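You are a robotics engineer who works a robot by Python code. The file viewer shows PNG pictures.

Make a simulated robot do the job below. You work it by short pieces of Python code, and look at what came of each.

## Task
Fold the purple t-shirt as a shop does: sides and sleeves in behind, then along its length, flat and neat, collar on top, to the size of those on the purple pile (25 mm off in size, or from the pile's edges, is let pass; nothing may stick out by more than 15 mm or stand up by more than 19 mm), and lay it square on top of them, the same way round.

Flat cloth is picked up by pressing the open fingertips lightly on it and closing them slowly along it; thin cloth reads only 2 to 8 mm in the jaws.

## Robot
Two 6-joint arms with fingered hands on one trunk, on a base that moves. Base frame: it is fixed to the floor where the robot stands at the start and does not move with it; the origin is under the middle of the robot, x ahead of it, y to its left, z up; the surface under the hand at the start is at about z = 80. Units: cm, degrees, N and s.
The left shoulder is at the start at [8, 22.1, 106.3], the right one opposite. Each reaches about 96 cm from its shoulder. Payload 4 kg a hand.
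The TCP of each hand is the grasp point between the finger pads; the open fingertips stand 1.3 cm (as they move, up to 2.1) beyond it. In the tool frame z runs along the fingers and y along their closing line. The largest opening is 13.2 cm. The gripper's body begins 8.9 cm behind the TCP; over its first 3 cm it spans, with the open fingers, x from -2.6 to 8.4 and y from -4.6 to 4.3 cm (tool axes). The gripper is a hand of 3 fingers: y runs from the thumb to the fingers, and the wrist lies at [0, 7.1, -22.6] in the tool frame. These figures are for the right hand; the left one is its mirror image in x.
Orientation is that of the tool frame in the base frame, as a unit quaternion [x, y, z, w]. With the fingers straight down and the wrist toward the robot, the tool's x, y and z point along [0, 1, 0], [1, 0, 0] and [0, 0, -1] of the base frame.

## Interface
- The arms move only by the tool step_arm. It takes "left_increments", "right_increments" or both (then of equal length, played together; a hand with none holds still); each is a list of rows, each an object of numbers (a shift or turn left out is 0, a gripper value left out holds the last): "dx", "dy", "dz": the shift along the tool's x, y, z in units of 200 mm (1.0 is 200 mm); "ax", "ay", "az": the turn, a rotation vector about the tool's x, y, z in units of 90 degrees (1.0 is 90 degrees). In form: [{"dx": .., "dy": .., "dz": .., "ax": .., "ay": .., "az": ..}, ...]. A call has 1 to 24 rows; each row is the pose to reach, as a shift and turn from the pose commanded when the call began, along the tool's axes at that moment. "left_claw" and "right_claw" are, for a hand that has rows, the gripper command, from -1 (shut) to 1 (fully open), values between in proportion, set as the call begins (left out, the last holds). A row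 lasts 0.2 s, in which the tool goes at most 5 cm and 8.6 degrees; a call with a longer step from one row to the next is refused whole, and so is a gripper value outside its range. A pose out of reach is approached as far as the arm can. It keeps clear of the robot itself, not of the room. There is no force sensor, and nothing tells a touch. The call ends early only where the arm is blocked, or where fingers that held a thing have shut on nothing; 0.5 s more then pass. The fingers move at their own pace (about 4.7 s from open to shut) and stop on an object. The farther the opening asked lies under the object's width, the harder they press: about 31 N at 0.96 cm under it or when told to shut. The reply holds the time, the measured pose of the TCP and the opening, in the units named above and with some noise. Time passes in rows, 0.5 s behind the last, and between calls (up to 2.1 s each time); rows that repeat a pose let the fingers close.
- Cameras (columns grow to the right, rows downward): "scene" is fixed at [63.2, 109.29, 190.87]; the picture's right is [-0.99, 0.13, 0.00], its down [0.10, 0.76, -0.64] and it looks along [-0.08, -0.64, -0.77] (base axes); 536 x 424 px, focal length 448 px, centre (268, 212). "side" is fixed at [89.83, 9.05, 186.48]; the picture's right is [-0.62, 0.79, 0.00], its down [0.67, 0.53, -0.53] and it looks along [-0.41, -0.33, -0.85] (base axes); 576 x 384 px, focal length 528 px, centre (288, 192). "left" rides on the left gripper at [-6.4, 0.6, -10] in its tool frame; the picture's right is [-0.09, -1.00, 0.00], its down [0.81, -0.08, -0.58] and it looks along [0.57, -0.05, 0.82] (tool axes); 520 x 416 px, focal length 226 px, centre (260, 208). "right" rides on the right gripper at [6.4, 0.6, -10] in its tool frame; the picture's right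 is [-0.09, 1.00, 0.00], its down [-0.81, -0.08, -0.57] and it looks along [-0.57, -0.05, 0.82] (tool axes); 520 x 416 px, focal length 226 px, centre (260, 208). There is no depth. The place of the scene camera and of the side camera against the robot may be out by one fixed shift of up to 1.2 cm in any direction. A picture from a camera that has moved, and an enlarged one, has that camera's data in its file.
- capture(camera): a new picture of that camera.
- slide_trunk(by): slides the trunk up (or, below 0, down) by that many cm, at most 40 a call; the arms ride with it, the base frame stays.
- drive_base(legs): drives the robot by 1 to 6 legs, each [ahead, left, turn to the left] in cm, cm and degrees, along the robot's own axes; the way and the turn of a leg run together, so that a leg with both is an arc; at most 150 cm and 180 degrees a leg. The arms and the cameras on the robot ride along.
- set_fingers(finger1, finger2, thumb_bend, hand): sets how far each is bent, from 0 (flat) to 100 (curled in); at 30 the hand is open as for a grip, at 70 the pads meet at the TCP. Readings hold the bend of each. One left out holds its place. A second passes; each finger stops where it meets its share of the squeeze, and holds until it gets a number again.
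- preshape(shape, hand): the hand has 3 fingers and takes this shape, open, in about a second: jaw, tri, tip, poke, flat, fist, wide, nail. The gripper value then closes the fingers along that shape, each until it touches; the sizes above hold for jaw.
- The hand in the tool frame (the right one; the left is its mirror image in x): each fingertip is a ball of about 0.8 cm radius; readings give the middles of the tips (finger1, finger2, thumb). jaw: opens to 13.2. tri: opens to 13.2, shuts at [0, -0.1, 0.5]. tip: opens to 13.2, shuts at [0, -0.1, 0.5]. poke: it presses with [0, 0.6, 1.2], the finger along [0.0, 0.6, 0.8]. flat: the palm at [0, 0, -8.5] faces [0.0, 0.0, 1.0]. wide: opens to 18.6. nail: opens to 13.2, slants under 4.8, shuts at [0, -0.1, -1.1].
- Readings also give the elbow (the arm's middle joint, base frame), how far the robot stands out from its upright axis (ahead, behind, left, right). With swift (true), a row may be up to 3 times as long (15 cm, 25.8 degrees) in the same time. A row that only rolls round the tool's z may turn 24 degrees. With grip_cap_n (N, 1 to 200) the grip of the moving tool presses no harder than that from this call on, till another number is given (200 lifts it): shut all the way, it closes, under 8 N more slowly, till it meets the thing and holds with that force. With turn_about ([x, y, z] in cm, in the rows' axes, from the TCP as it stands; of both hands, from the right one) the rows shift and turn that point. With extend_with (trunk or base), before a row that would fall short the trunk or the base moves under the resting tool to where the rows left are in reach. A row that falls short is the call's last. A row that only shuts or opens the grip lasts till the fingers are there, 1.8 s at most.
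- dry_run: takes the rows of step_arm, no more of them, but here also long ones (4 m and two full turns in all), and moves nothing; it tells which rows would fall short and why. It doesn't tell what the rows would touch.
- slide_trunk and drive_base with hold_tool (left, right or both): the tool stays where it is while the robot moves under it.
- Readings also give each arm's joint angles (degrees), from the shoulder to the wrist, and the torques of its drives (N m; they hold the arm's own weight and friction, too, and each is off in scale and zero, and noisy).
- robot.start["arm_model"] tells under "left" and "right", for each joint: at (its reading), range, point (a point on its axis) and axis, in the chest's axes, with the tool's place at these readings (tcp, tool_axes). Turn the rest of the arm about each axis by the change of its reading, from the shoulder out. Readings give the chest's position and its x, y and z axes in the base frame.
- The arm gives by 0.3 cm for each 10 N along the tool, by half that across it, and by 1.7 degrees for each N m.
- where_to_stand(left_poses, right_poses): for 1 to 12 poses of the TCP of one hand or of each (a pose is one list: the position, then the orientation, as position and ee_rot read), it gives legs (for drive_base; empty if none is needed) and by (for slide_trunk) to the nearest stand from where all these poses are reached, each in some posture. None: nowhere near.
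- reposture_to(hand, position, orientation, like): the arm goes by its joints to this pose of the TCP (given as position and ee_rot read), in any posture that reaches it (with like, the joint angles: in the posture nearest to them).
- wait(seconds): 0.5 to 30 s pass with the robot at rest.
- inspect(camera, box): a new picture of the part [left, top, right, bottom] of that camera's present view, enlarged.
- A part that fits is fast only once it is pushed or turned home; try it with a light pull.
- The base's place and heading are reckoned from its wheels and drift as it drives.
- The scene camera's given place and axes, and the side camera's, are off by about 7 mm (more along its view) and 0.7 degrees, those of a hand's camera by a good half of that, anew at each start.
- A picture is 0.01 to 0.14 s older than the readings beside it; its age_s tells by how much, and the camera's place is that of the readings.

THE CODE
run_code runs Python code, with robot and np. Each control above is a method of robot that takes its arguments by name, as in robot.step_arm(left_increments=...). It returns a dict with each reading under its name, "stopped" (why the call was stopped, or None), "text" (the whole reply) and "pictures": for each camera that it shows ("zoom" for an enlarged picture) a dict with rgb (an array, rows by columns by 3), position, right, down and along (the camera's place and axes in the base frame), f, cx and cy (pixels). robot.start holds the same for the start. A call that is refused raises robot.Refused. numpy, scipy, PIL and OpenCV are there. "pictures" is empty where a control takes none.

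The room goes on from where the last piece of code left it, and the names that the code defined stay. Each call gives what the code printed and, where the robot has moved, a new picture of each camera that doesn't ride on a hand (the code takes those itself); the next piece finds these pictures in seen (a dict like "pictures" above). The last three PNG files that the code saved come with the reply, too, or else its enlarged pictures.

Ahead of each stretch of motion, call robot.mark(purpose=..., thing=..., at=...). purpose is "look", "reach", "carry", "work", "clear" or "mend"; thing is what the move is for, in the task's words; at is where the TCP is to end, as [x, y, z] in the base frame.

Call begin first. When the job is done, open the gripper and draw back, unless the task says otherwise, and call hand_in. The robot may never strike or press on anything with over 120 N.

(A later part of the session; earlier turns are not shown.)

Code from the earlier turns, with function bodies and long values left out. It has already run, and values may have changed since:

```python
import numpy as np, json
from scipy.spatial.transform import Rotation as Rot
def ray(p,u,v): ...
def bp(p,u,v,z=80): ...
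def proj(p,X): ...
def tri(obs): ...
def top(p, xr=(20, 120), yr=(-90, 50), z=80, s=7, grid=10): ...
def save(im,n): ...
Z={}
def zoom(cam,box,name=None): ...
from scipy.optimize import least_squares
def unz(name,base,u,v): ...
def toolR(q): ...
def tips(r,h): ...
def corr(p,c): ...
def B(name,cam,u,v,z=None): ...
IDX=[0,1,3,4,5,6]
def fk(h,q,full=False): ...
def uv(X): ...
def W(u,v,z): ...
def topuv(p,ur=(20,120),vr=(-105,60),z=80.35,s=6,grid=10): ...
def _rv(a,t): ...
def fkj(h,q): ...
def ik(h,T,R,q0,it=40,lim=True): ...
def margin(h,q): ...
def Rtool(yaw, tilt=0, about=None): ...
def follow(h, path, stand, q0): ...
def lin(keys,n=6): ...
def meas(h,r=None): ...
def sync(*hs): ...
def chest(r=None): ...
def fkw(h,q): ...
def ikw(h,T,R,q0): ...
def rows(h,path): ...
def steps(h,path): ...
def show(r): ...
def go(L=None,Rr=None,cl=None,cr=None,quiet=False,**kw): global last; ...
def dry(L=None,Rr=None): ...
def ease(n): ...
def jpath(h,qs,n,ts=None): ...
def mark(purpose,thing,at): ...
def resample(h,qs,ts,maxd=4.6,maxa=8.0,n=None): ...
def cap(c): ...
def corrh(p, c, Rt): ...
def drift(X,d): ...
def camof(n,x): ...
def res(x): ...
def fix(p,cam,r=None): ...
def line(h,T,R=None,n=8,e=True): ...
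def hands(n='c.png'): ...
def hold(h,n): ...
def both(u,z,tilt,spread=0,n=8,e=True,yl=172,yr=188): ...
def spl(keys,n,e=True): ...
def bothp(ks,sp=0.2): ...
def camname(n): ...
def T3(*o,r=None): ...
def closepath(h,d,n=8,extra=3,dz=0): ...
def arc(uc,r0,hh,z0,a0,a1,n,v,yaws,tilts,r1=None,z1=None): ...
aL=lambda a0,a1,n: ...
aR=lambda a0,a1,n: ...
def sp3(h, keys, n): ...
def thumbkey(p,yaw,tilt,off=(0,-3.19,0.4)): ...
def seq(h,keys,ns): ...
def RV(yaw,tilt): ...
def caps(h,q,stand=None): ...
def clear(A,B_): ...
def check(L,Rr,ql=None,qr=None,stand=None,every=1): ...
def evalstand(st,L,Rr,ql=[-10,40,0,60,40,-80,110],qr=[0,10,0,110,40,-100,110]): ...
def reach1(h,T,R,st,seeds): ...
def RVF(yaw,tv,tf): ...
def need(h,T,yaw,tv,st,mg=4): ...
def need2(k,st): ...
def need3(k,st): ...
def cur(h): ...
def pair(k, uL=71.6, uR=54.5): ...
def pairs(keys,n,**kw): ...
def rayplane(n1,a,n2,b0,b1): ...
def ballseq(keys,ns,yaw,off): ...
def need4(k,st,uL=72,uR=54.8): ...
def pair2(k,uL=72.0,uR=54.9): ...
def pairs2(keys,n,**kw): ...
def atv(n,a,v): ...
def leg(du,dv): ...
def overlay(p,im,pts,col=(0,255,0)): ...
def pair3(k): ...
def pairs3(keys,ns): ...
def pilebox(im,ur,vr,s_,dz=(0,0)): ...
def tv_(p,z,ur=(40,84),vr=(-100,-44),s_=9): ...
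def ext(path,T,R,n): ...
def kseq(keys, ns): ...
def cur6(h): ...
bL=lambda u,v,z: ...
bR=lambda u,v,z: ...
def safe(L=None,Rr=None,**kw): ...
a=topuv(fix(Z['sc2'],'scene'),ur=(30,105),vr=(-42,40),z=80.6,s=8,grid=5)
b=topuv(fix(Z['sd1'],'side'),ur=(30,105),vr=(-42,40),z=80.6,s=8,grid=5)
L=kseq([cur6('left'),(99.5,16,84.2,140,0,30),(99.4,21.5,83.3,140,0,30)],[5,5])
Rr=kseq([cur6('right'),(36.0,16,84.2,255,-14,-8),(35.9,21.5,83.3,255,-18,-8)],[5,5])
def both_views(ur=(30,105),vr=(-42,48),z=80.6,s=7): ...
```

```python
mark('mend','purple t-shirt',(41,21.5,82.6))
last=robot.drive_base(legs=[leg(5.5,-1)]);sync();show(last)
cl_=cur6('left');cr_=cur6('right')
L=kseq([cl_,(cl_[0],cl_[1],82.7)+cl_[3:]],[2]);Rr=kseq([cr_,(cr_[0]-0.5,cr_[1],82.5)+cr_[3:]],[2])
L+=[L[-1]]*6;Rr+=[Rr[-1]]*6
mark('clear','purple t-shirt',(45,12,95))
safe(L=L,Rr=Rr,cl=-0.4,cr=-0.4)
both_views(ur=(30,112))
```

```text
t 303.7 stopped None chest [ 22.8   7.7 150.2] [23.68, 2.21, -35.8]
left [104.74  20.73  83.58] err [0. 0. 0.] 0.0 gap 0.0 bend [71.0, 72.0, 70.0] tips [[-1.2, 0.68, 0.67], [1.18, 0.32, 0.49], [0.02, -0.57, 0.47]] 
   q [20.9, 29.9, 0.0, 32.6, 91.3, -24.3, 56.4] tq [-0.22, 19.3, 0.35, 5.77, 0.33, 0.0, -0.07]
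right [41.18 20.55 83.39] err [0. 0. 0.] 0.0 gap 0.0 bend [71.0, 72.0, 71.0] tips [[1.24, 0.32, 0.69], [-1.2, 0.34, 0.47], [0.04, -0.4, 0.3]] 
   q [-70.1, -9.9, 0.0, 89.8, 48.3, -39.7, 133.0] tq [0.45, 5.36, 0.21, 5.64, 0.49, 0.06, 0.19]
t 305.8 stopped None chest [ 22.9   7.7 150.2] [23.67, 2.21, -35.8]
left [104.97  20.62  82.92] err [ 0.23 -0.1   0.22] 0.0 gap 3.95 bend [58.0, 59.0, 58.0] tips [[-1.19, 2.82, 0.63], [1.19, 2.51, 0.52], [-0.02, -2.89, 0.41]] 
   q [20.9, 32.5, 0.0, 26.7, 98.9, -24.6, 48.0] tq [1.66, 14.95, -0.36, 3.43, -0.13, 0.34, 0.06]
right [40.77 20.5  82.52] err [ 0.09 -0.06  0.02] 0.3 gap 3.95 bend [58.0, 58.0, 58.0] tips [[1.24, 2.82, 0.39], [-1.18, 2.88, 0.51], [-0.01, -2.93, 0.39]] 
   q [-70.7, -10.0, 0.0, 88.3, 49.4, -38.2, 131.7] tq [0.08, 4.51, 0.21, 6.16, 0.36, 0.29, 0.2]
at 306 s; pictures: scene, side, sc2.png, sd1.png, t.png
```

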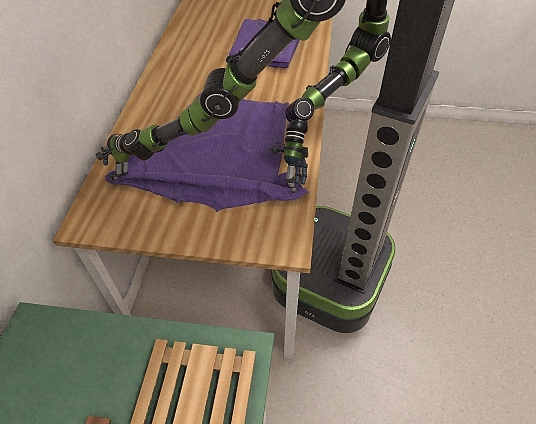

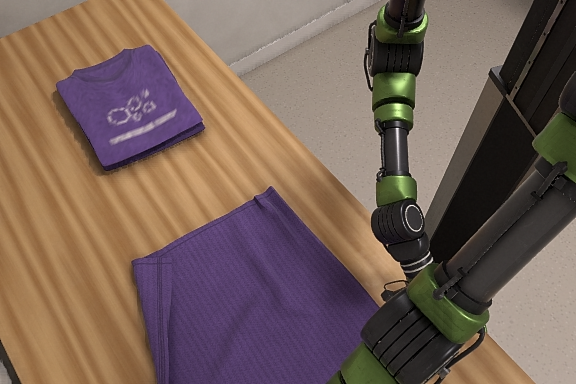

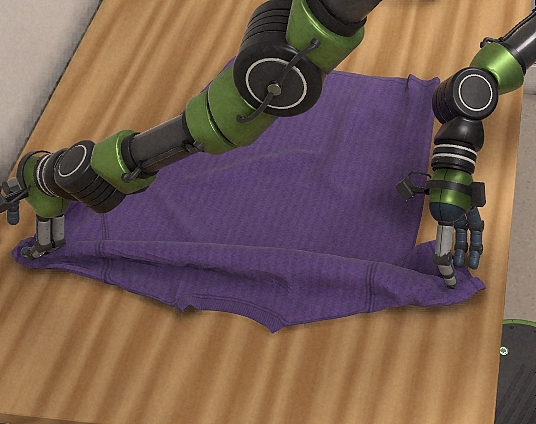

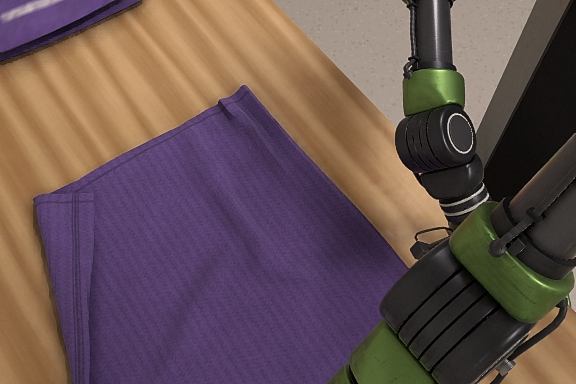

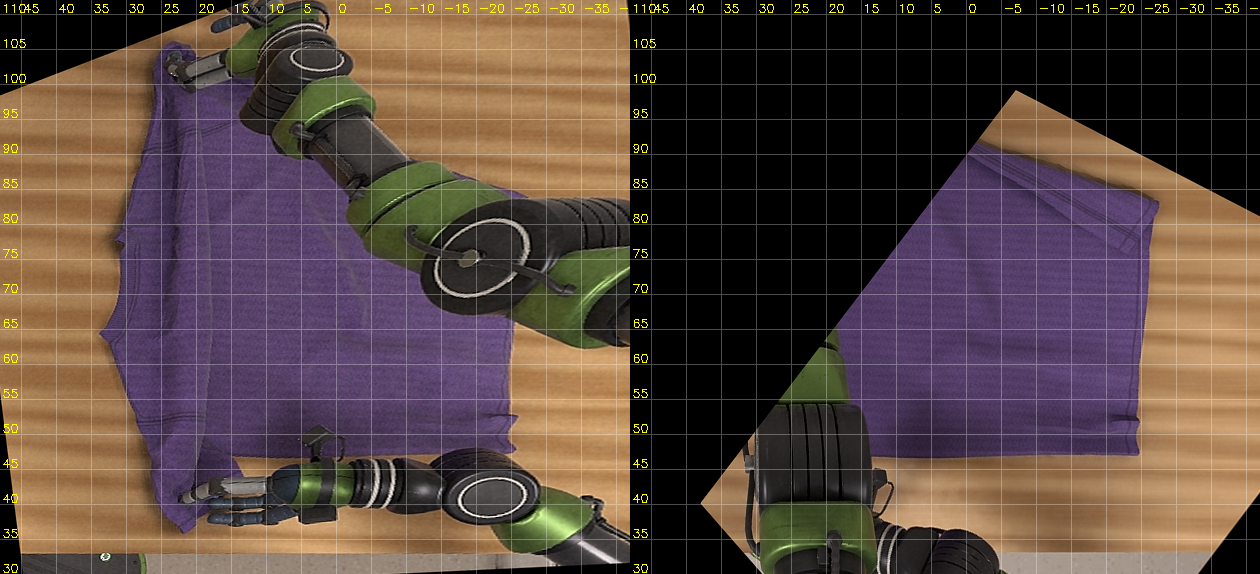

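```python
qsL=[10,0,0,100,15,-70,155];qsR=[10,0,0,100,15,-70,155]
for st in((10,-12,135,0),(12,-12,138,0),(10,-14,132,0)):
    print(st)
    for h,k in(('left',(71.3,28,81.6,165,0,0)),('left',(35.5,14,81.6,165,0,0)),('left',(40,14,95,165,0,8)),('left',(58,14,102,165,0,0)),('left',(80,14,83,165,0,0)),
               ('right',(67,-23,81.6,195,0,0)),('right',(68,-36,81.6,195,0,0)),('right',(45,-35,81.6,190,0,0)),('right',(56,-35,93,190,0,0)),('right',(68,-36,82.5,190,0,-15))):
        (q,e,_),=follow(h,[(k[:3],RVF(*k[3:]))],st,qsL);print(' ',h,k,q[IDX].round(),round(e,1))
```

```text
(10, -12, 135, 0)
  left (71.3, 28, 81.6, 165, 0, 0) [ 23.  20.  81.  25. -70. 140.] 0.0
  left (35.5, 14, 81.6, 165, 0, 0) [ 28. -42. 137.  28. -67. 132.] 0.0
  left (40, 14, 95, 165, 0, 8) [ 25. -34. 147.  28. -82. 145.] 7.5
  left (58, 14, 102, 165, 0, 0) [  10.   11.  133.   16. -106.  165.] 0.0
  left (80, 14, 83, 165, 0, 0) [  6.  29.  70.  15. -62. 156.] 0.0
  right (67, -23, 81.6, 195, 0, 0) [-12.   9.  97.   2. -66. 172.] 2.9
  right (68, -36, 81.6, 195, 0, 0) [  5.   9.  97.  14. -68. 159.] 0.0
  right (45, -35, 81.6, 190, 0, 0) [  6. -27. 131.  11. -65. 163.] 0.0
  right (56, -35, 93, 190, 0, 0) [  4.  -3. 131.   9. -89. 169.] 0.0
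  right (68, -36, 82.5, 190, 0, -15) [  4.  18.  87.   8. -81. 168.] 0.0
(12, -12, 138, 0)
  left (71.3, 28, 81.6, 165, 0, 0) [ 24.  17.  81.  26. -67. 137.] 0.0
  left (35.5, 14, 81.6, 165, 0, 0) [ 33. -44. 133.  32. -64. 124.] 0.0
  left (40, 14, 95, 165, 0, 8) [ 29. -40. 147.  31. -75. 137.] 5.0
  left (58, 14, 102, 165, 0, 0) [  11.    5.  135.   16. -102.  163.] 0.0
  left (80, 14, 83, 165, 0, 0) [  6.  25.  71.  16. -59. 155.] 0.0
  right (67, -23, 81.6, 195, 0, 0) [-13.   5.  96.   1. -62. 172.] 3.2
  right (68, -36, 81.6, 195, 0, 0) [  5.   5.  96.  14. -64. 158.] 0.0
  right (45, -35, 81.6, 190, 0, 0) [  6. -31. 128.  12. -59. 161.] 0.0
  right (56, -35, 93, 190, 0, 0) [  4.  -8. 131.   9. -84. 168.] 0.0
  right (68, -36, 82.5, 190, 0, -15) [  4.  15.  87.   8. -78. 167.] 0.0
(10, -14, 132, 0)
  left (71.3, 28, 81.6, 165, 0, 0) [ 25.  22.  83.  25. -74. 140.] 0.0
  left (35.5, 14, 81.6, 165, 0, 0) [ 36. -39. 141.  31. -76. 129.] 0.0
  left (40, 14, 95, 165, 0, 8) [ 32. -29. 147.  32. -92. 144.] 9.7
  left (58, 14, 102, 165, 0, 0) [  13.   16.  134.   19. -112.  165.] 0.0
  left (80, 14, 83, 165, 0, 0) [  8.  30.  74.  16. -66. 155.] 0.0
  right (67, -23, 81.6, 195, 0, 0) [-15.  10. 100.   0. -70. 172.] 4.4
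  right (68, -36, 81.6, 195, 0, 0) [  2.  10. 101.  11. -72. 163.] 0.0
  right (45, -35, 81.6, 190, 0, 0) [  0. -27. 135.   7. -69. 170.] 0.0
  right (56, -35, 93, 190, 0, 0) [  0.   0. 134.   6. -94. 172.] 0.4
  right (68, -36, 82.5, 190, 0, -15) [  1.  19.  91.   7. -86. 171.] 0.0
at 306 s; pictures: none, as the robot has not moved
```

```python
def rel(k,st):
    # pose k (u,v,z,yaw,tv,tf), wanted at stand st -> (T,R) at the present stand
    o,Rc=chest();hd=np.degrees(np.arctan2(Rc[1,0],Rc[0,0]));Rz=Rot.from_euler('z',hd-st[3],degrees=True).as_matrix()
    return o+Rz@(np.array(k[:3],float)-np.array(st[:3])),Rz@RVF(*k[3:])
def to6(T,R,y0):
    s_=least_squares(lambda a:Rot.from_matrix(RVF(*a).T@R).as_rotvec(),[y0,0,0]);return tuple(T)+tuple(s_.x)
def legto(st):
    o,Rc=chest();hd=np.degrees(np.arctan2(Rc[1,0],Rc[0,0]));l=leg(st[0]-o[0],st[1]-o[1]);l[2]=float(st[3]-hd);return l
ST=(7,-11,137,0)
kL=to6(*rel((71.3,28,88,165,0,0),ST),144);kR=to6(*rel((67,-23,88,205,0,0),ST),184);print(np.round(kL,1),np.round(kR,1))
L=kseq([cur6('left'),(103,20.6,89,140,0,29),(99,20,97,142,0,16),kL],[4,6,8])
Rr=kseq([cur6('right'),(41.5,19.5,89,252,-16,-5),(53,0,97,228,-8,3),kR],[4,6,8])
check(L,Rr,every=3);r=dry(L=L,Rr=Rr);print(legto(ST))
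```

```text
[ 96.9  20.9 101.2 143.9   0.    0. ] [ 74.5 -25.1 101.2 183.9   0.    0. ]
[104.4  20.7  84.4] [ 21.  28.  37.  85. -24.  63.] 0.0 [-71. -11.  92.  46. -40. 136.] 0.0 clr 17.4 elb [ 59.  25. 119.] [ 20. -18. 113.]
[103.   20.6  89. ] [ 21.  20.  59.  56. -29.  95.] 0.0 [-71. -13. 103.  34. -45. 148.] 0.0 clr 11.9 elb [ 54.  25. 116.] [ 19. -19. 113.]
[100.9  20.3  93.5] [ 20.  17.  73.  38. -40. 118.] 0.0 [-60. -18. 116.  28. -54. 151.] 0.0 clr 10.2 elb [ 53.  25. 115.] [ 16. -21. 113.]
[99. 20. 97.] [ 20.  18.  81.  29. -53. 132.] 0.0 [-38. -18. 123.  28. -65. 147.] 0.0 clr 17.5 elb [ 53.  25. 116.] [ 15. -18. 113.]
[97.9 20.1 99.2] [ 20.  20.  83.  25. -62. 138.] 0.0 [-22.  -9. 120.  25. -73. 149.] 0.0 clr 26.2 elb [ 54.  25. 116.] [ 20. -16. 113.]
[ 97.1  20.5 100.7] [ 20.  23.  83.  24. -70. 142.] 0.0 [-13.   4. 109.  18. -75. 157.] 0.0 clr 33.2 elb [ 56.  25. 117.] [ 28. -17. 113.]
[ 96.9  20.9 101.2] [ 21.  25.  81.  23. -73. 144.] 0.0 [ -9.  15.  97.  11. -73. 164.] 0.0 clr 33.1 elb [ 57.  25. 118.] [ 35. -19. 115.]
every row is in reach
left fingertips at the last pose, as now bent (base frame): [[98.3, -1.6, 100.5], [96.5, -3.2, 100.6], [100.9, -6.7, 100.7]]
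right fingertips at the last pose, as now bent (base frame): [[62.8, -44.0, 100.5], [63.3, -41.6, 100.5], [68.7, -43.9, 100.6]]
[-8.073663356864904, -23.116556058255366, 21.075462470744906]
at 306 s; pictures: scene, side
```

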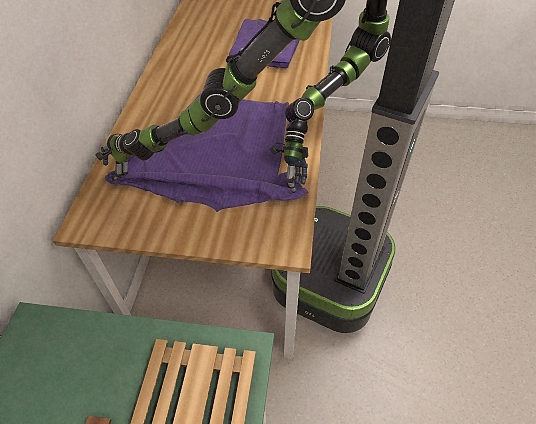

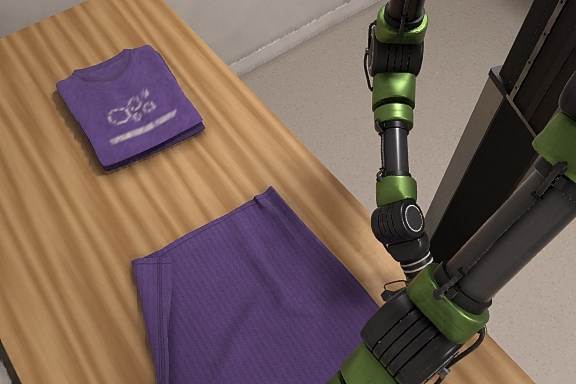

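```python
mark('reach','purple t-shirt',(71.3,28,81.6))
def legto(st):
    o,Rc=chest();hd=np.degrees(np.arctan2(Rc[1,0],Rc[0,0]));l=leg(st[0]-o[0],st[1]-o[1]);t=np.radians(st[3]-hd)
    c_,s_=np.cos(-t/2),np.sin(-t/2);k=1 if abs(t)<1e-4 else t/(2*np.sin(t/2))
    return [float(k*(c_*l[0]-s_*l[1])),float(k*(s_*l[0]+c_*l[1])),float(np.degrees(t))]
safe(L=L,Rr=Rr,quiet=True)
both_views(ur=(30,112))
print(legto(ST))
```

```text
[-12.463083772475894, -21.35622014792458, 21.075462470744906]
at 311 s; pictures: scene, side, sc2.png, sd1.png, t.png
```

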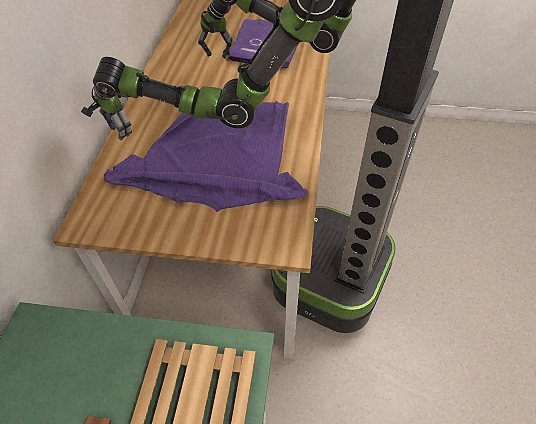

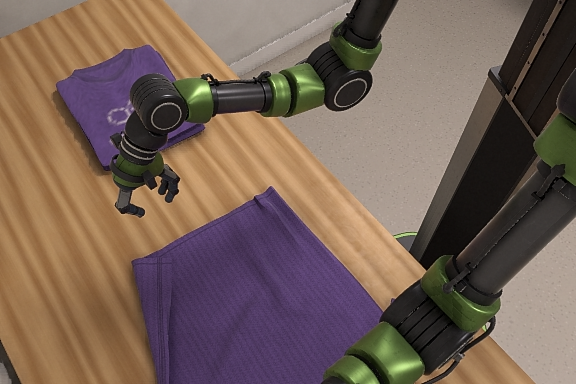

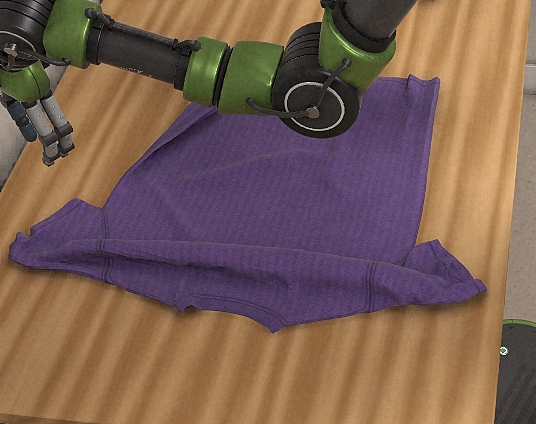

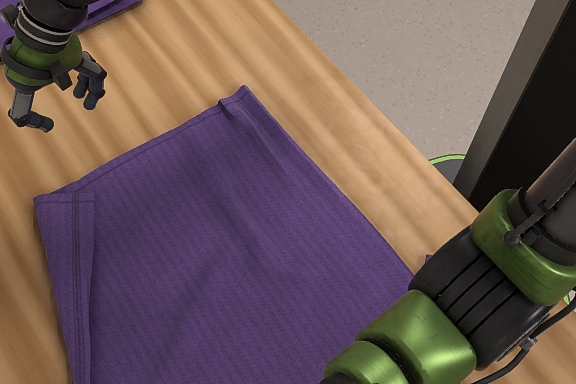

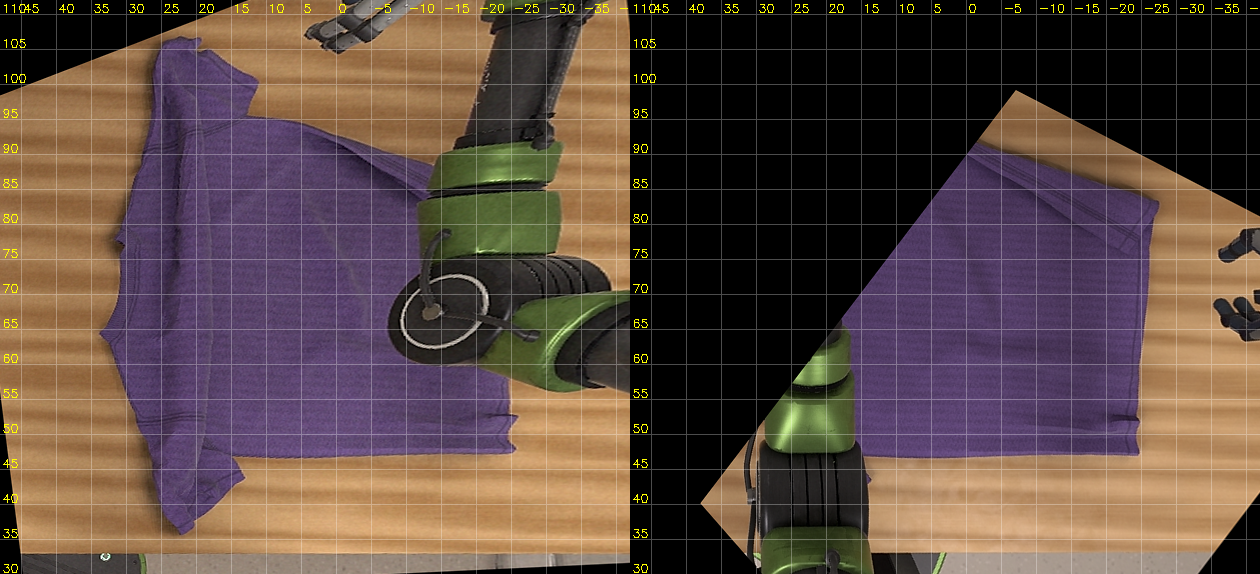

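```python
last=robot.drive_base(legs=[legto(ST)]);sync();print(last['stopped'],chest()[0],last['robot x, y, heading'])
last=robot.slide_trunk(by=-13);sync();show(last)
H=hands();zoom('scene',[150,150,280,230],'sc2');zoom('side',[120,160,300,300],'sd1');
```

```text
None [  6.94175146 -10.46088365 150.16      ] [3.63, -11.82, -14.2]
t 315.6 stopped None chest [  6.9 -10.6 137.2] [3.63, -11.82, -14.2]
left [71.04 28.72 88.13] err [0. 0. 0.] 0.0 gap 3.98 bend [58.0, 58.0, 58.0] tips [[-1.19, 2.82, 0.63], [1.2, 2.77, 0.44], [-0.02, -2.89, 0.41]] 
   q [20.6, 24.9, 0.0, 81.8, 22.8, -73.6, 144.3] tq [0.27, 17.47, 0.44, 6.97, 0.29, 0.59, 0.01]
right [ 66.95 -22.29  88.04] err [0. 0. 0.] 0.0 gap 3.95 bend [58.0, 58.0, 58.0] tips [[1.24, 2.82, 0.39], [-1.18, 2.88, 0.51], [-0.01, -2.93, 0.39]] 
   q [-8.8, 14.5, 0.0, 96.9, 11.0, -72.8, 164.1] tq [0.29, 11.3, -0.13, 5.62, 0.05, 0.47, 0.13]
at 316 s; pictures: scene, side, c.png, sc2.png, sd1.png
```

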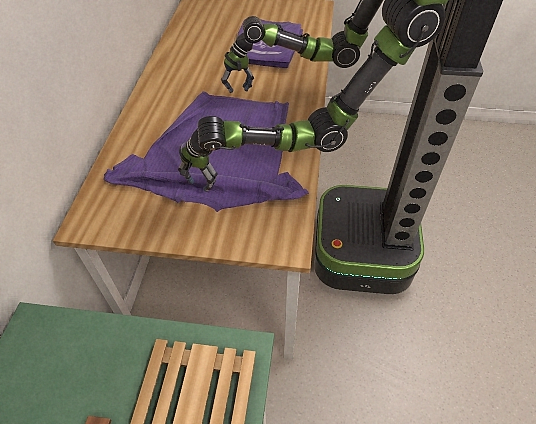

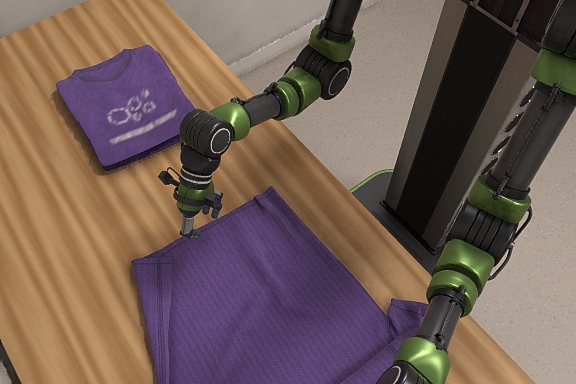

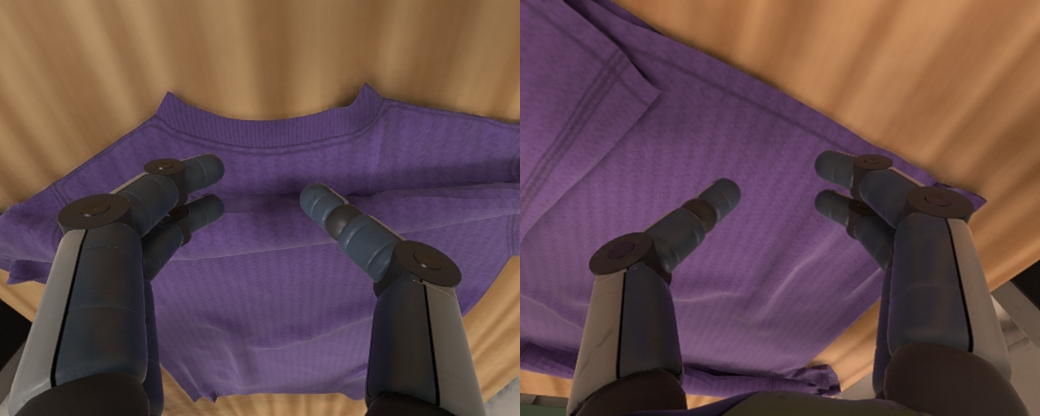

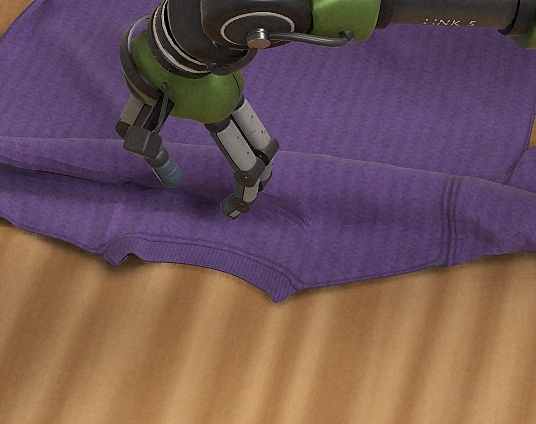

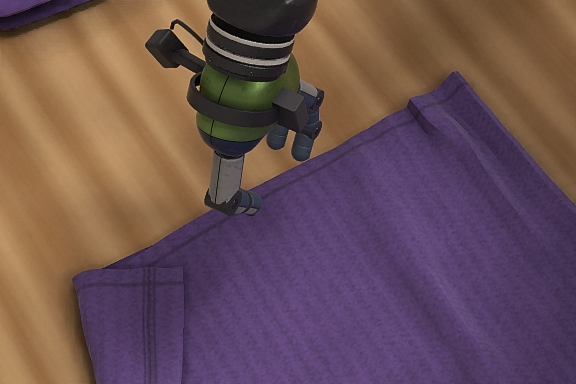

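```python
pL=fix(H['left'],'left');pR=fix(H['right'],'right')
for n,x,y in(('near tip',168,92),('far tip',365,83),('neck mid',262,121),('rib seam',262,150),('pleat',262,197)):print(n,uv(bp(pL,x,y,80.5)).round(1))
for n,x,y in(('hem a',180,48),('hem b',260,88),('hem c',340,135),('flap corner',143,92)):print(n,uv(bp(pR,x,y,80.4)).round(1))
```

```text
near tip [65.2 33.8]
far tip [78.7 32.1]
neck mid [71.4 30.8]
rib seam [71.  28.6]
pleat [70.3 24.2]
hem a [ 73.8 -26.4]
hem b [ 68.2 -26.1]
hem c [ 61.2 -25.2]
flap corner [ 75.9 -23. ]
at 316 s; pictures: none, as the robot has not moved
```

```python
mark('mend','purple t-shirt',(68,-34.5,81.5))
L=kseq([cur6('left'),(71.2,28.3,83.5,168,0,0),(71.2,28.3,81.3,168,0,0)],[3,3])
Rr=kseq([cur6('right'),(67.5,-22.9,83.5,202,0,0),(67.5,-22.9,81.5,202,0,0)],[3,3])
safe(L=L,Rr=Rr)
```

```text
t 317.1 stopped None chest [  6.7 -10.6 137.2] [3.63, -11.82, -14.2]
left [71.14 28.26 81.57] err [-0.06 -0.04  0.27] 0.3 gap 4.0 bend [58.0, 58.0, 58.0] tips [[-1.14, 2.84, 0.55], [1.2, 2.77, 0.44], [-0.02, -2.89, 0.41]] 
   q [19.8, 23.6, 0.0, 72.4, 22.5, -62.4, 143.3] tq [-0.26, 14.99, 0.07, 4.66, 0.03, 0.43, -0.01]
right [ 67.4  -22.95  81.59] err [-0.1  -0.05  0.09] 0.2 gap 3.95 bend [58.0, 58.0, 58.0] tips [[1.24, 2.82, 0.39], [-1.24, 2.66, 0.55], [-0.01, -2.93, 0.39]] 
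   q [-8.4, 13.2, 0.0, 87.5, 9.7, -61.5, 165.1] tq [0.14, 11.12, -0.15, 4.68, 0.14, 0.3, 0.1]
at 317 s; pictures: scene, side
```

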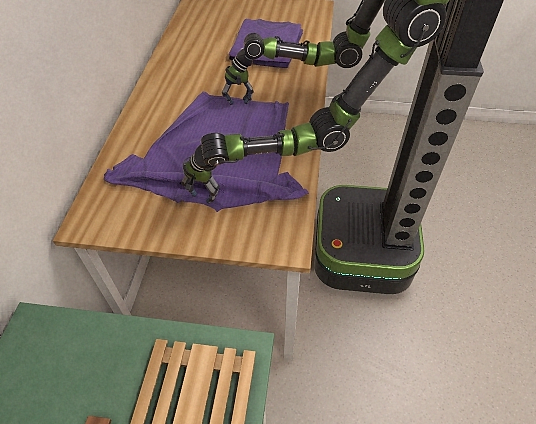

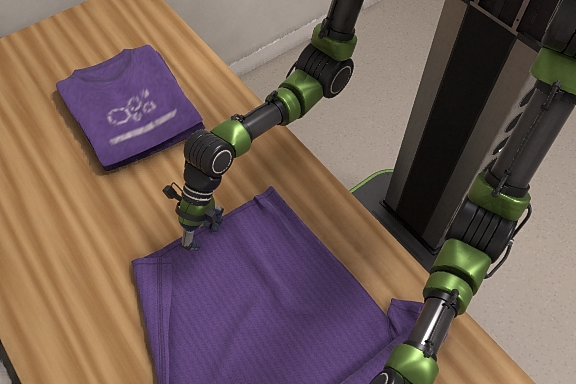

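```python
safe(Rr=kseq([cur6('right'),(67.5,-25,81.42,202,0,0),(67.8,-33.6,81.42,202,0,0)],[3,7]))
both_views(ur=(30,112))
```

```text
t 319.8 stopped None chest [  6.6 -10.6 137.2] [3.63, -11.82, -14.2]
left [71.17 28.28 81.6 ] err [-0.03 -0.02  0.3 ] 0.3 gap 3.95 bend [58.0, 58.0, 57.0] tips [[-1.15, 2.84, 0.62], [1.22, 2.74, 0.58], [-0.02, -2.89, 0.41]] 
   q [19.7, 23.8, 0.0, 72.3, 22.4, -62.5, 143.4] tq [0.09, 14.5, -0.25, 4.28, -0.1, 0.42, -0.06]
right [ 67.75 -33.55  81.57] err [-0.05  0.05  0.15] 0.2 gap 3.95 bend [58.0, 58.0, 58.0] tips [[1.24, 2.72, 0.53], [-1.2, 2.76, 0.42], [-0.01, -2.93, 0.39]] 
   q [4.7, 13.2, 0.0, 87.5, 18.5, -64.7, 151.2] tq [1.53, 9.51, -0.22, 3.61, -0.41, 0.21, -0.19]
at 320 s; pictures: scene, side, sc2.png, sd1.png, t.png
```

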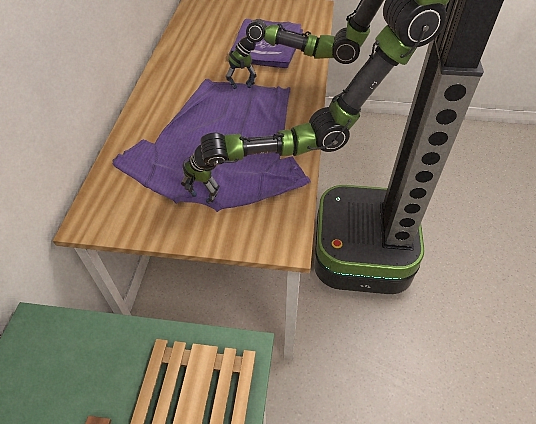

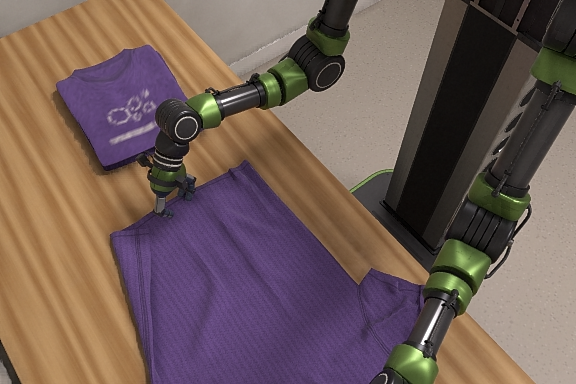

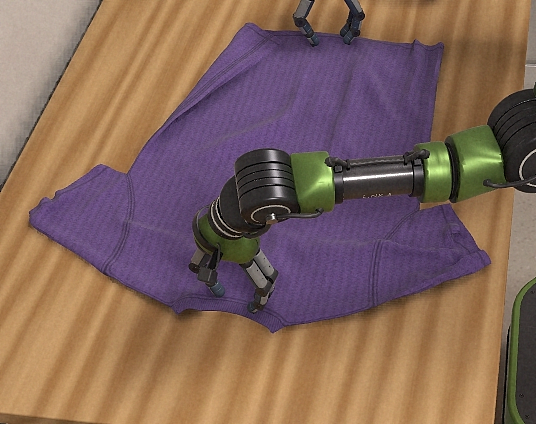

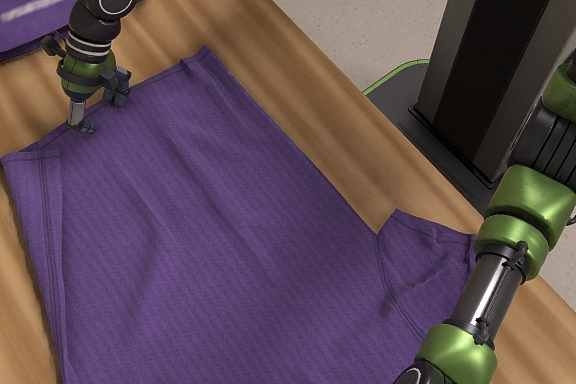

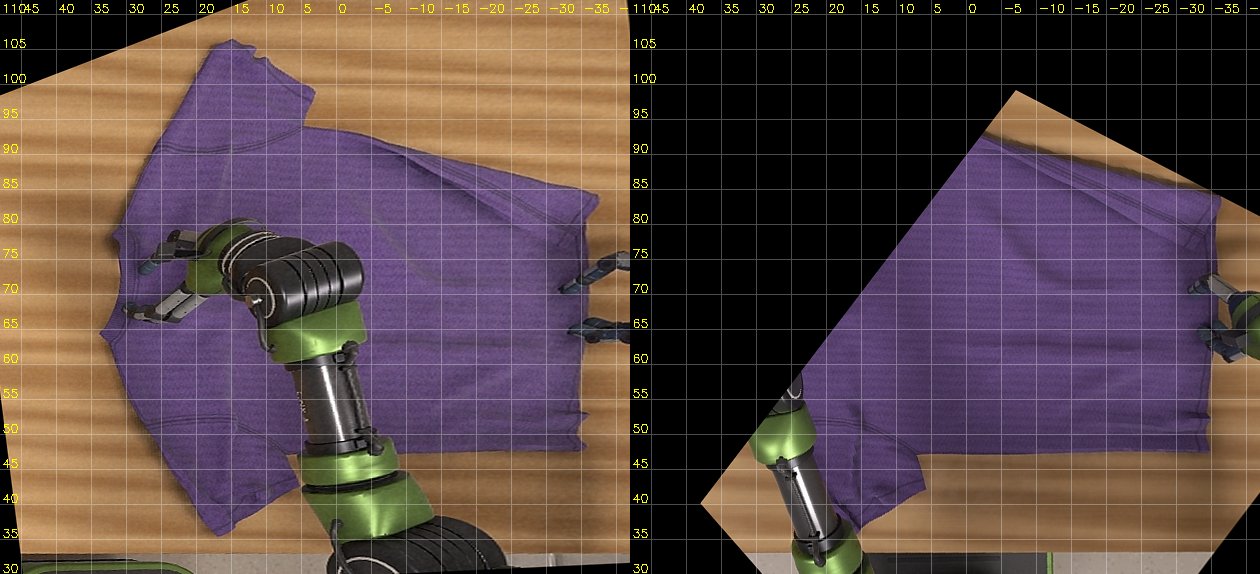

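```python
safe(Rr=line('right',(67.9,-34.8,81.42),n=2),quiet=True)
mark('reach','purple t-shirt',(38.5,16,81.5))
L=kseq([cur6('left'),(70.5,28,85,168,0,0),(54,22,89,168,0,0),(39,16.5,87,168,0,0)],[2,5,6])
Rr=kseq([cur6('right'),(67.5,-34.8,85,200,0,0),(57,-34,88,192,0,0),(48,-33.5,87,186,0,0)],[2,5,6])
check(L,Rr,every=4)
safe(L=L,Rr=Rr)
H=hands();both_views(ur=(30,112))
```

```text
[71.  28.2 83.4] [ 20.  24.  75.  22. -65. 145.] 0.0 [  6.  14.  89.  18. -68. 152.] 0.0 clr 33.2 elb [ 32.  18. 105.] [ 27. -34. 102.]
[61.6 24.7 88.2] [ 20.  10. 103.  20. -78. 150.] 0.0 [  5.   6. 107.  13. -75. 161.] 0.0 clr 33.2 elb [ 24.  15. 101.] [ 22. -33. 100.]
[48.5 20.  88.9] [ 20. -11. 127.  20. -81. 151.] 0.0 [  4.  -6. 121.   9. -76. 167.] 0.0 clr 32.1 elb [ 11.  10. 100.] [ 14. -33. 100.]
[39.  16.5 87. ] [ 20. -29. 137.  21. -74. 148.] 0.0 [  4. -16. 128.   6. -73. 171.] 0.0 clr 28.5 elb [  0.   6. 103.] [  8. -32. 100.]
NOT RUN: left hand would fall short: row 12, 13 (row 12: the arm would meet the robot's body; short by 1.1 cm and 0.0 degrees; the last pose is in reach with the trunk moved by 20.0 cm; with extend_with the robot looks for a place from which the rows are in reach)
left fingertips at the last pose, as now bent (base frame): [[39.8, 8.4, 86.5], [38.7, 6.2, 86.5], [44.4, 4.8, 86.6]]
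right fingertips at the last pose, as now bent (base frame): [[34.9, -45.4, 86.4], [35.3, -43.0, 86.4], [40.7, -45.1, 86.5]]
at 322 s; pictures: scene, side, sc2.png, sd1.png, t.png
```

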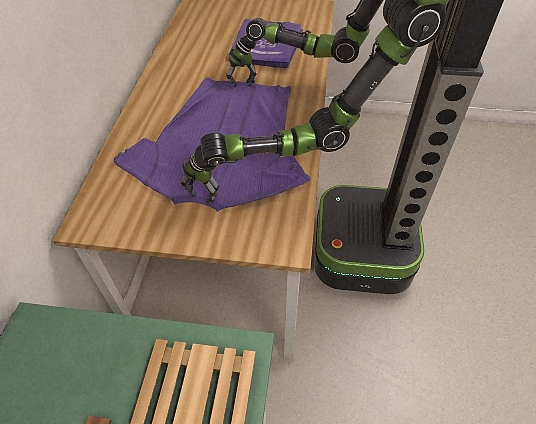

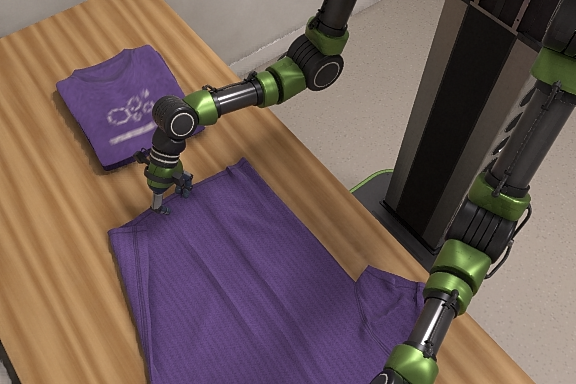

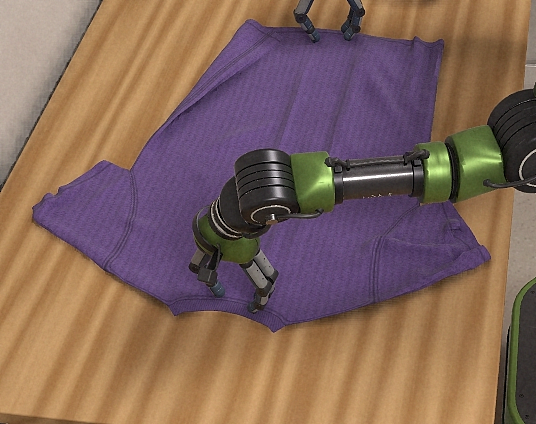

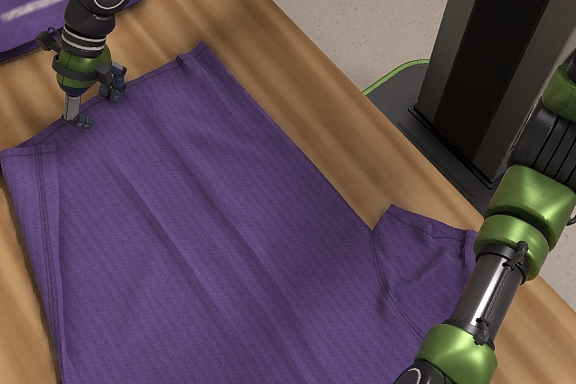

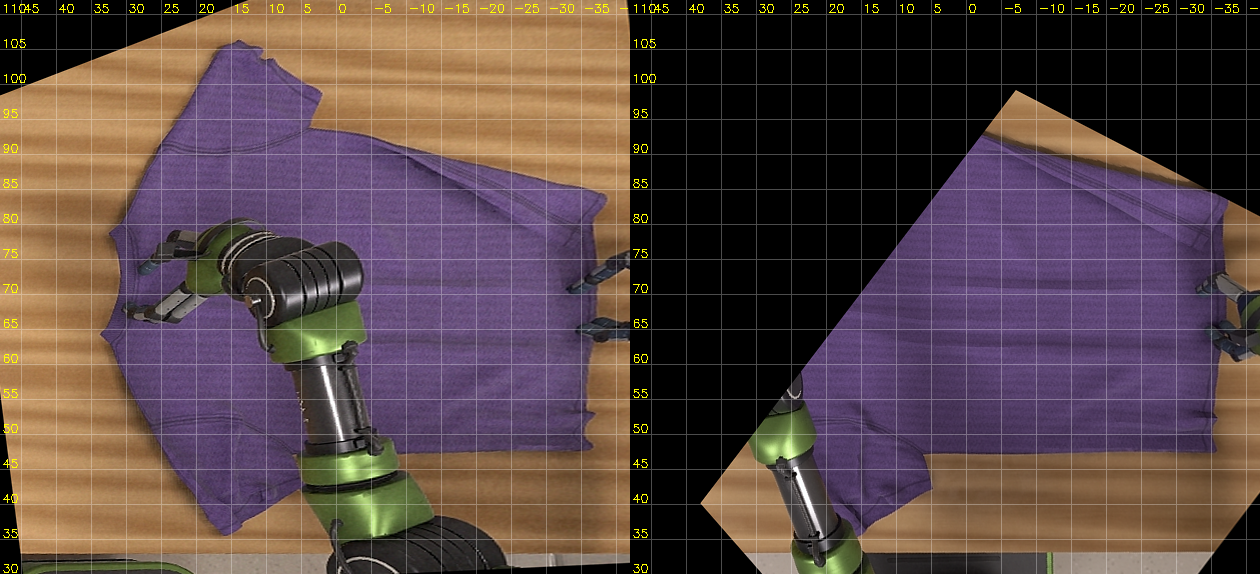

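```python
L=kseq([cur6('left'),(70.5,28,85,168,0,0),(58,19,89,167,0,0),(47,13,88.5,166,0,0)],[2,4,5])
Rr=kseq([cur6('right'),(67.5,-34.8,85,200,0,0),(59,-36,88,192,0,0),(52,-37.5,88,186,0,0)],[2,4,5])
safe(L=L,Rr=Rr,quiet=True)
last=robot.drive_base(legs=[leg(-3,4)]);sync();show(last)
L=kseq([cur6('left'),(38.5,16.3,86,166,0,0)],[4]);Rr=kseq([cur6('right'),(48,-33.5,86,184,0,0)],[4])
check(L,Rr,every=3);safe(L=L,Rr=Rr)
H=hands();both_views(ur=(30,112))
```

```text
t 327.0 stopped None chest [  3.7  -6.8 137.2] [1.65, -7.34, -14.4]
left [43.89 16.88 88.4 ] err [0. 0. 0.] 0.0 gap 4.11 bend [58.0, 58.0, 57.0] tips [[-1.26, 2.66, 0.44], [1.15, 2.77, 0.51], [-0.02, -2.89, 0.41]] 
   q [6.7, -16.3, 0.0, 131.0, 13.6, -77.2, 160.3] tq [-0.54, 4.3, -0.08, 6.82, 0.09, 0.41, 0.07]
right [ 48.99 -33.68  87.91] err [0. 0. 0.] 0.0 gap 3.95 bend [58.0, 58.0, 58.0] tips [[1.25, 2.74, 0.46], [-1.2, 2.76, 0.42], [-0.01, -2.93, 0.39]] 
   q [10.8, -8.6, 0.0, 123.6, 10.8, -76.2, 164.6] tq [0.97, 4.87, -0.33, 6.05, 0.12, 0.43, 0.1]
[42.5 16.7 87.8] [  7. -18. 131.  14. -76. 160.] 0.0 [ 10.  -9. 123.  10. -75. 165.] 0.0 clr 32.2 elb [  3.  14. 100.] [  9. -28. 100.]
[38.5 16.3 86. ] [  7. -26. 134.  15. -70. 158.] 0.0 [ 10. -11. 122.   9. -72. 166.] 0.0 clr 32.1 elb [ -2.  14. 102.] [  8. -28. 100.]
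t 328.5 stopped None chest [  3.6  -6.7 137.2] [1.65, -7.34, -14.4]
left [38.43 16.38 86.01] err [-0.07  0.08  0.01] 0.3 gap 4.11 bend [58.0, 58.0, 57.0] tips [[-1.26, 2.66, 0.44], [1.15, 2.77, 0.51], [-0.02, -2.89, 0.41]] 
   q [7.0, -26.6, 0.0, 134.1, 14.3, -70.1, 158.2] tq [0.05, 0.6, 0.26, 7.34, 0.18, 0.44, 0.02]
right [ 47.95 -33.45  86.1 ] err [-0.05  0.05  0.1 ] 0.2 gap 3.95 bend [58.0, 58.0, 58.0] tips [[1.25, 2.74, 0.46], [-1.2, 2.76, 0.42], [-0.01, -2.93, 0.39]] 
   q [10.3, -11.0, 0.0, 122.6, 9.3, -72.7, 166.4] tq [0.49, 4.13, -0.42, 5.92, 0.13, 0.47, 0.27]
at 328 s; pictures: scene, side, sc2.png, sd1.png, t.png
```

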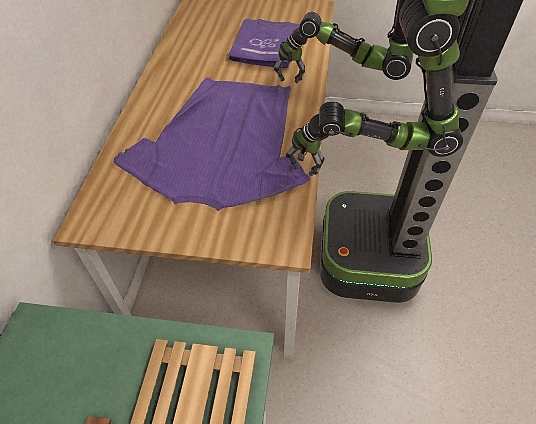

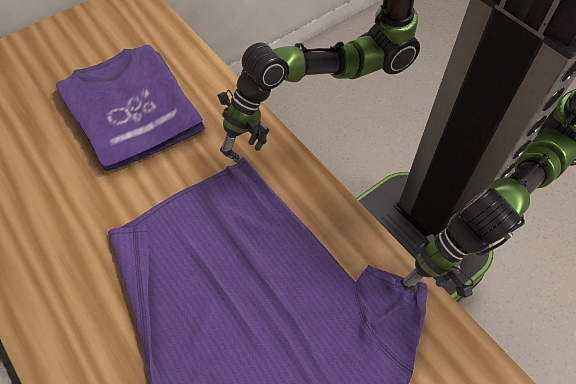

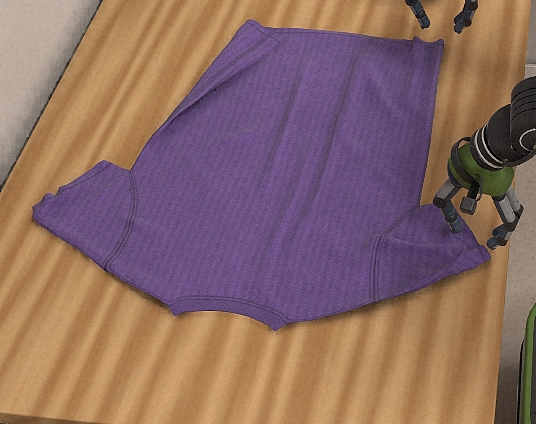

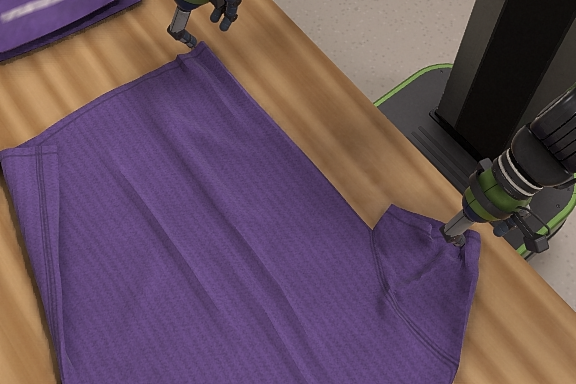

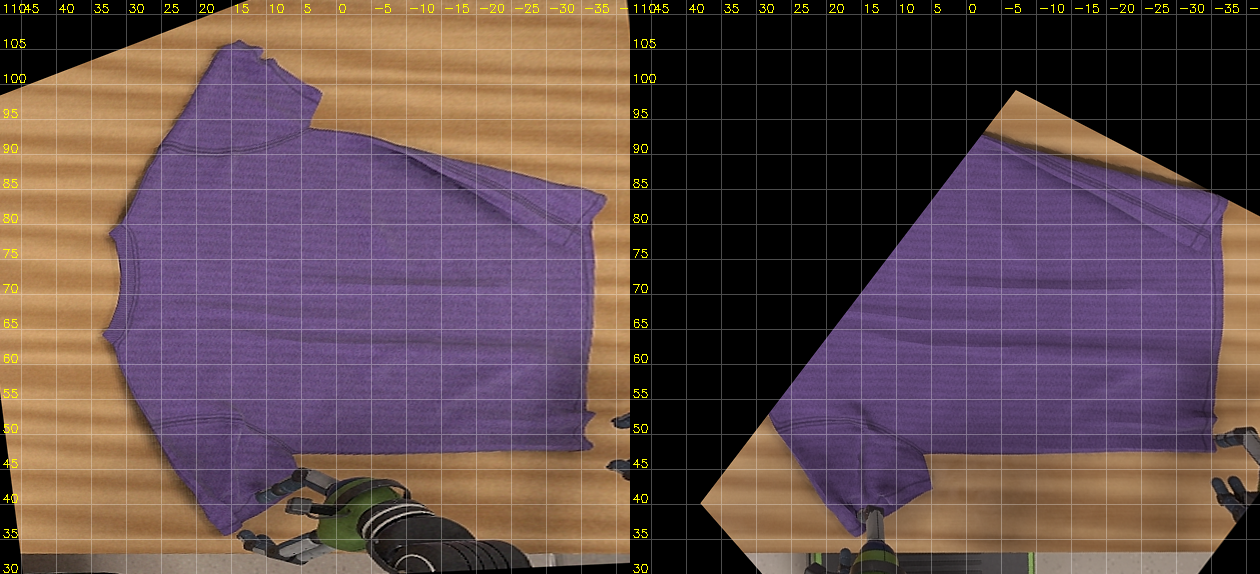

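```python
H=hands();zoom('side',[345,250,445,330],'sd3');zoom('side',[205,145,275,195],'sd4');
```

```text
at 328 s; pictures: c.png, sd3.png, sd4.png
```

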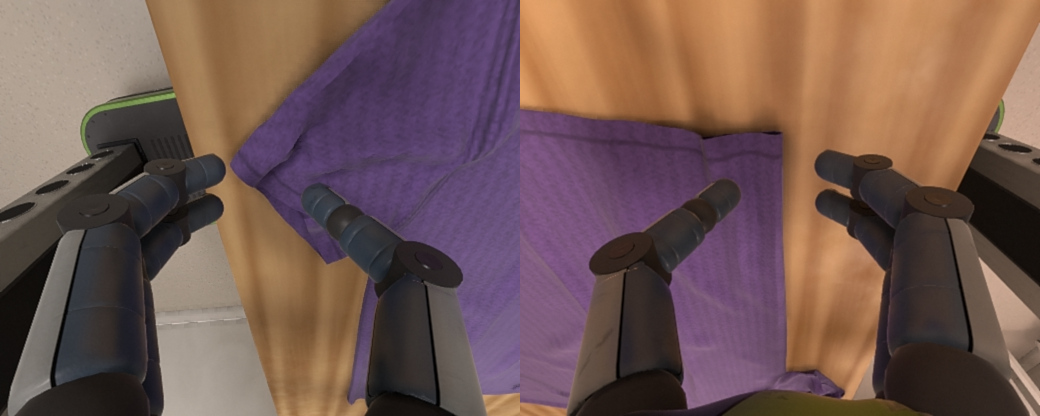

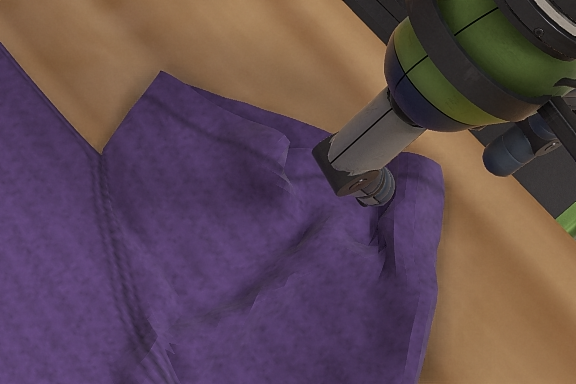

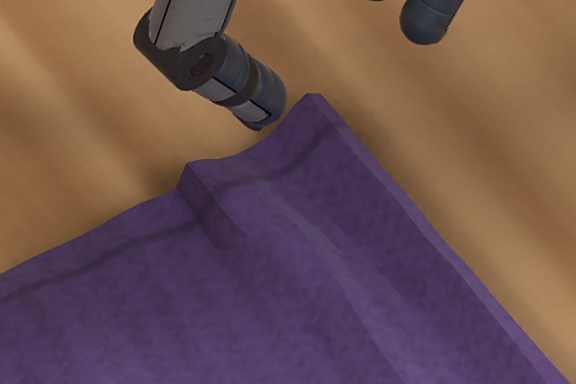

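```python
pL=fix(H['left'],'left');pR=fix(H['right'],'right')
for n,x,y in(('T',231,163),('cuff',258,188),('B',328,263),('top',270,117),('top2',330,55)):print(n,uv(bp(pL,x,y,80.7)).round(1))
for n,x,y in(('corner',263,132),('side',264,200),('side2',266,300),('hem',180,136),('hem2',60,112)):print(n,uv(bp(pR,x,y,80.6)).round(1))
Z['lH']=H['left'];Z['rH']=H['right']
print(T3(('lH',231,163),('sd3',441,166)),T3(('rH',263,132),('sd4',314,93)))
```

```text
T [36.2 16.4]
cuff [37.8 14.1]
B [43.3  4.7]
top [39.4 19.2]
top2 [43.1 21.9]
corner [ 47.6 -35. ]
side [ 47.6 -29.4]
side2 [ 47.5 -15.2]
hem [ 53.4 -34.8]
hem2 [ 60.8 -36.5]
(array([35.96, 16.29, 81.22]), array([0.44, 0.44])) (array([ 47.7, -35.2,  81.3]), array([0.08, 0.08]))
at 328 s; pictures: none, as the robot has not moved
```

```python
L=kseq([cur6('left'),(37.7,16.15,83.3,170,0,0),(37.7,16.15,81.42,170,0,0)],[3,3])
Rr=kseq([cur6('right'),(48.55,-33.0,83.3,184,0,0),(48.55,-33.0,81.42,184,0,0)],[3,3])
safe(L=L,Rr=Rr,cl=-0.5,cr=-0.5)
H=hands()
```

```text
t 330.1 stopped None chest [  3.5  -6.7 137.2] [1.65, -7.34, -14.4]
left [37.65 16.19 81.6 ] err [-0.05  0.04  0.18] 0.2 gap 3.33 bend [60.0, 60.0, 60.0] tips [[-1.2, 2.39, 0.55], [1.19, 2.36, 0.47], [0.01, -2.49, 0.42]] 
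   q [5.8, -29.3, 0.0, 128.1, 12.0, -60.3, 161.7] tq [0.25, -1.62, -0.3, 4.9, 0.09, 0.21, 0.01]
right [ 48.49 -32.95  81.54] err [-0.06  0.05  0.12] 0.2 gap 3.41 bend [60.0, 61.0, 60.0] tips [[1.19, 2.5, 0.53], [-1.27, 2.35, 0.49], [-0.06, -2.62, 0.45]] 
   q [9.2, -11.7, 0.0, 115.4, 9.1, -64.9, 166.2] tq [0.44, 3.54, -0.09, 5.07, 0.08, 0.51, 0.1]
at 330 s; pictures: scene, side, c.png
```

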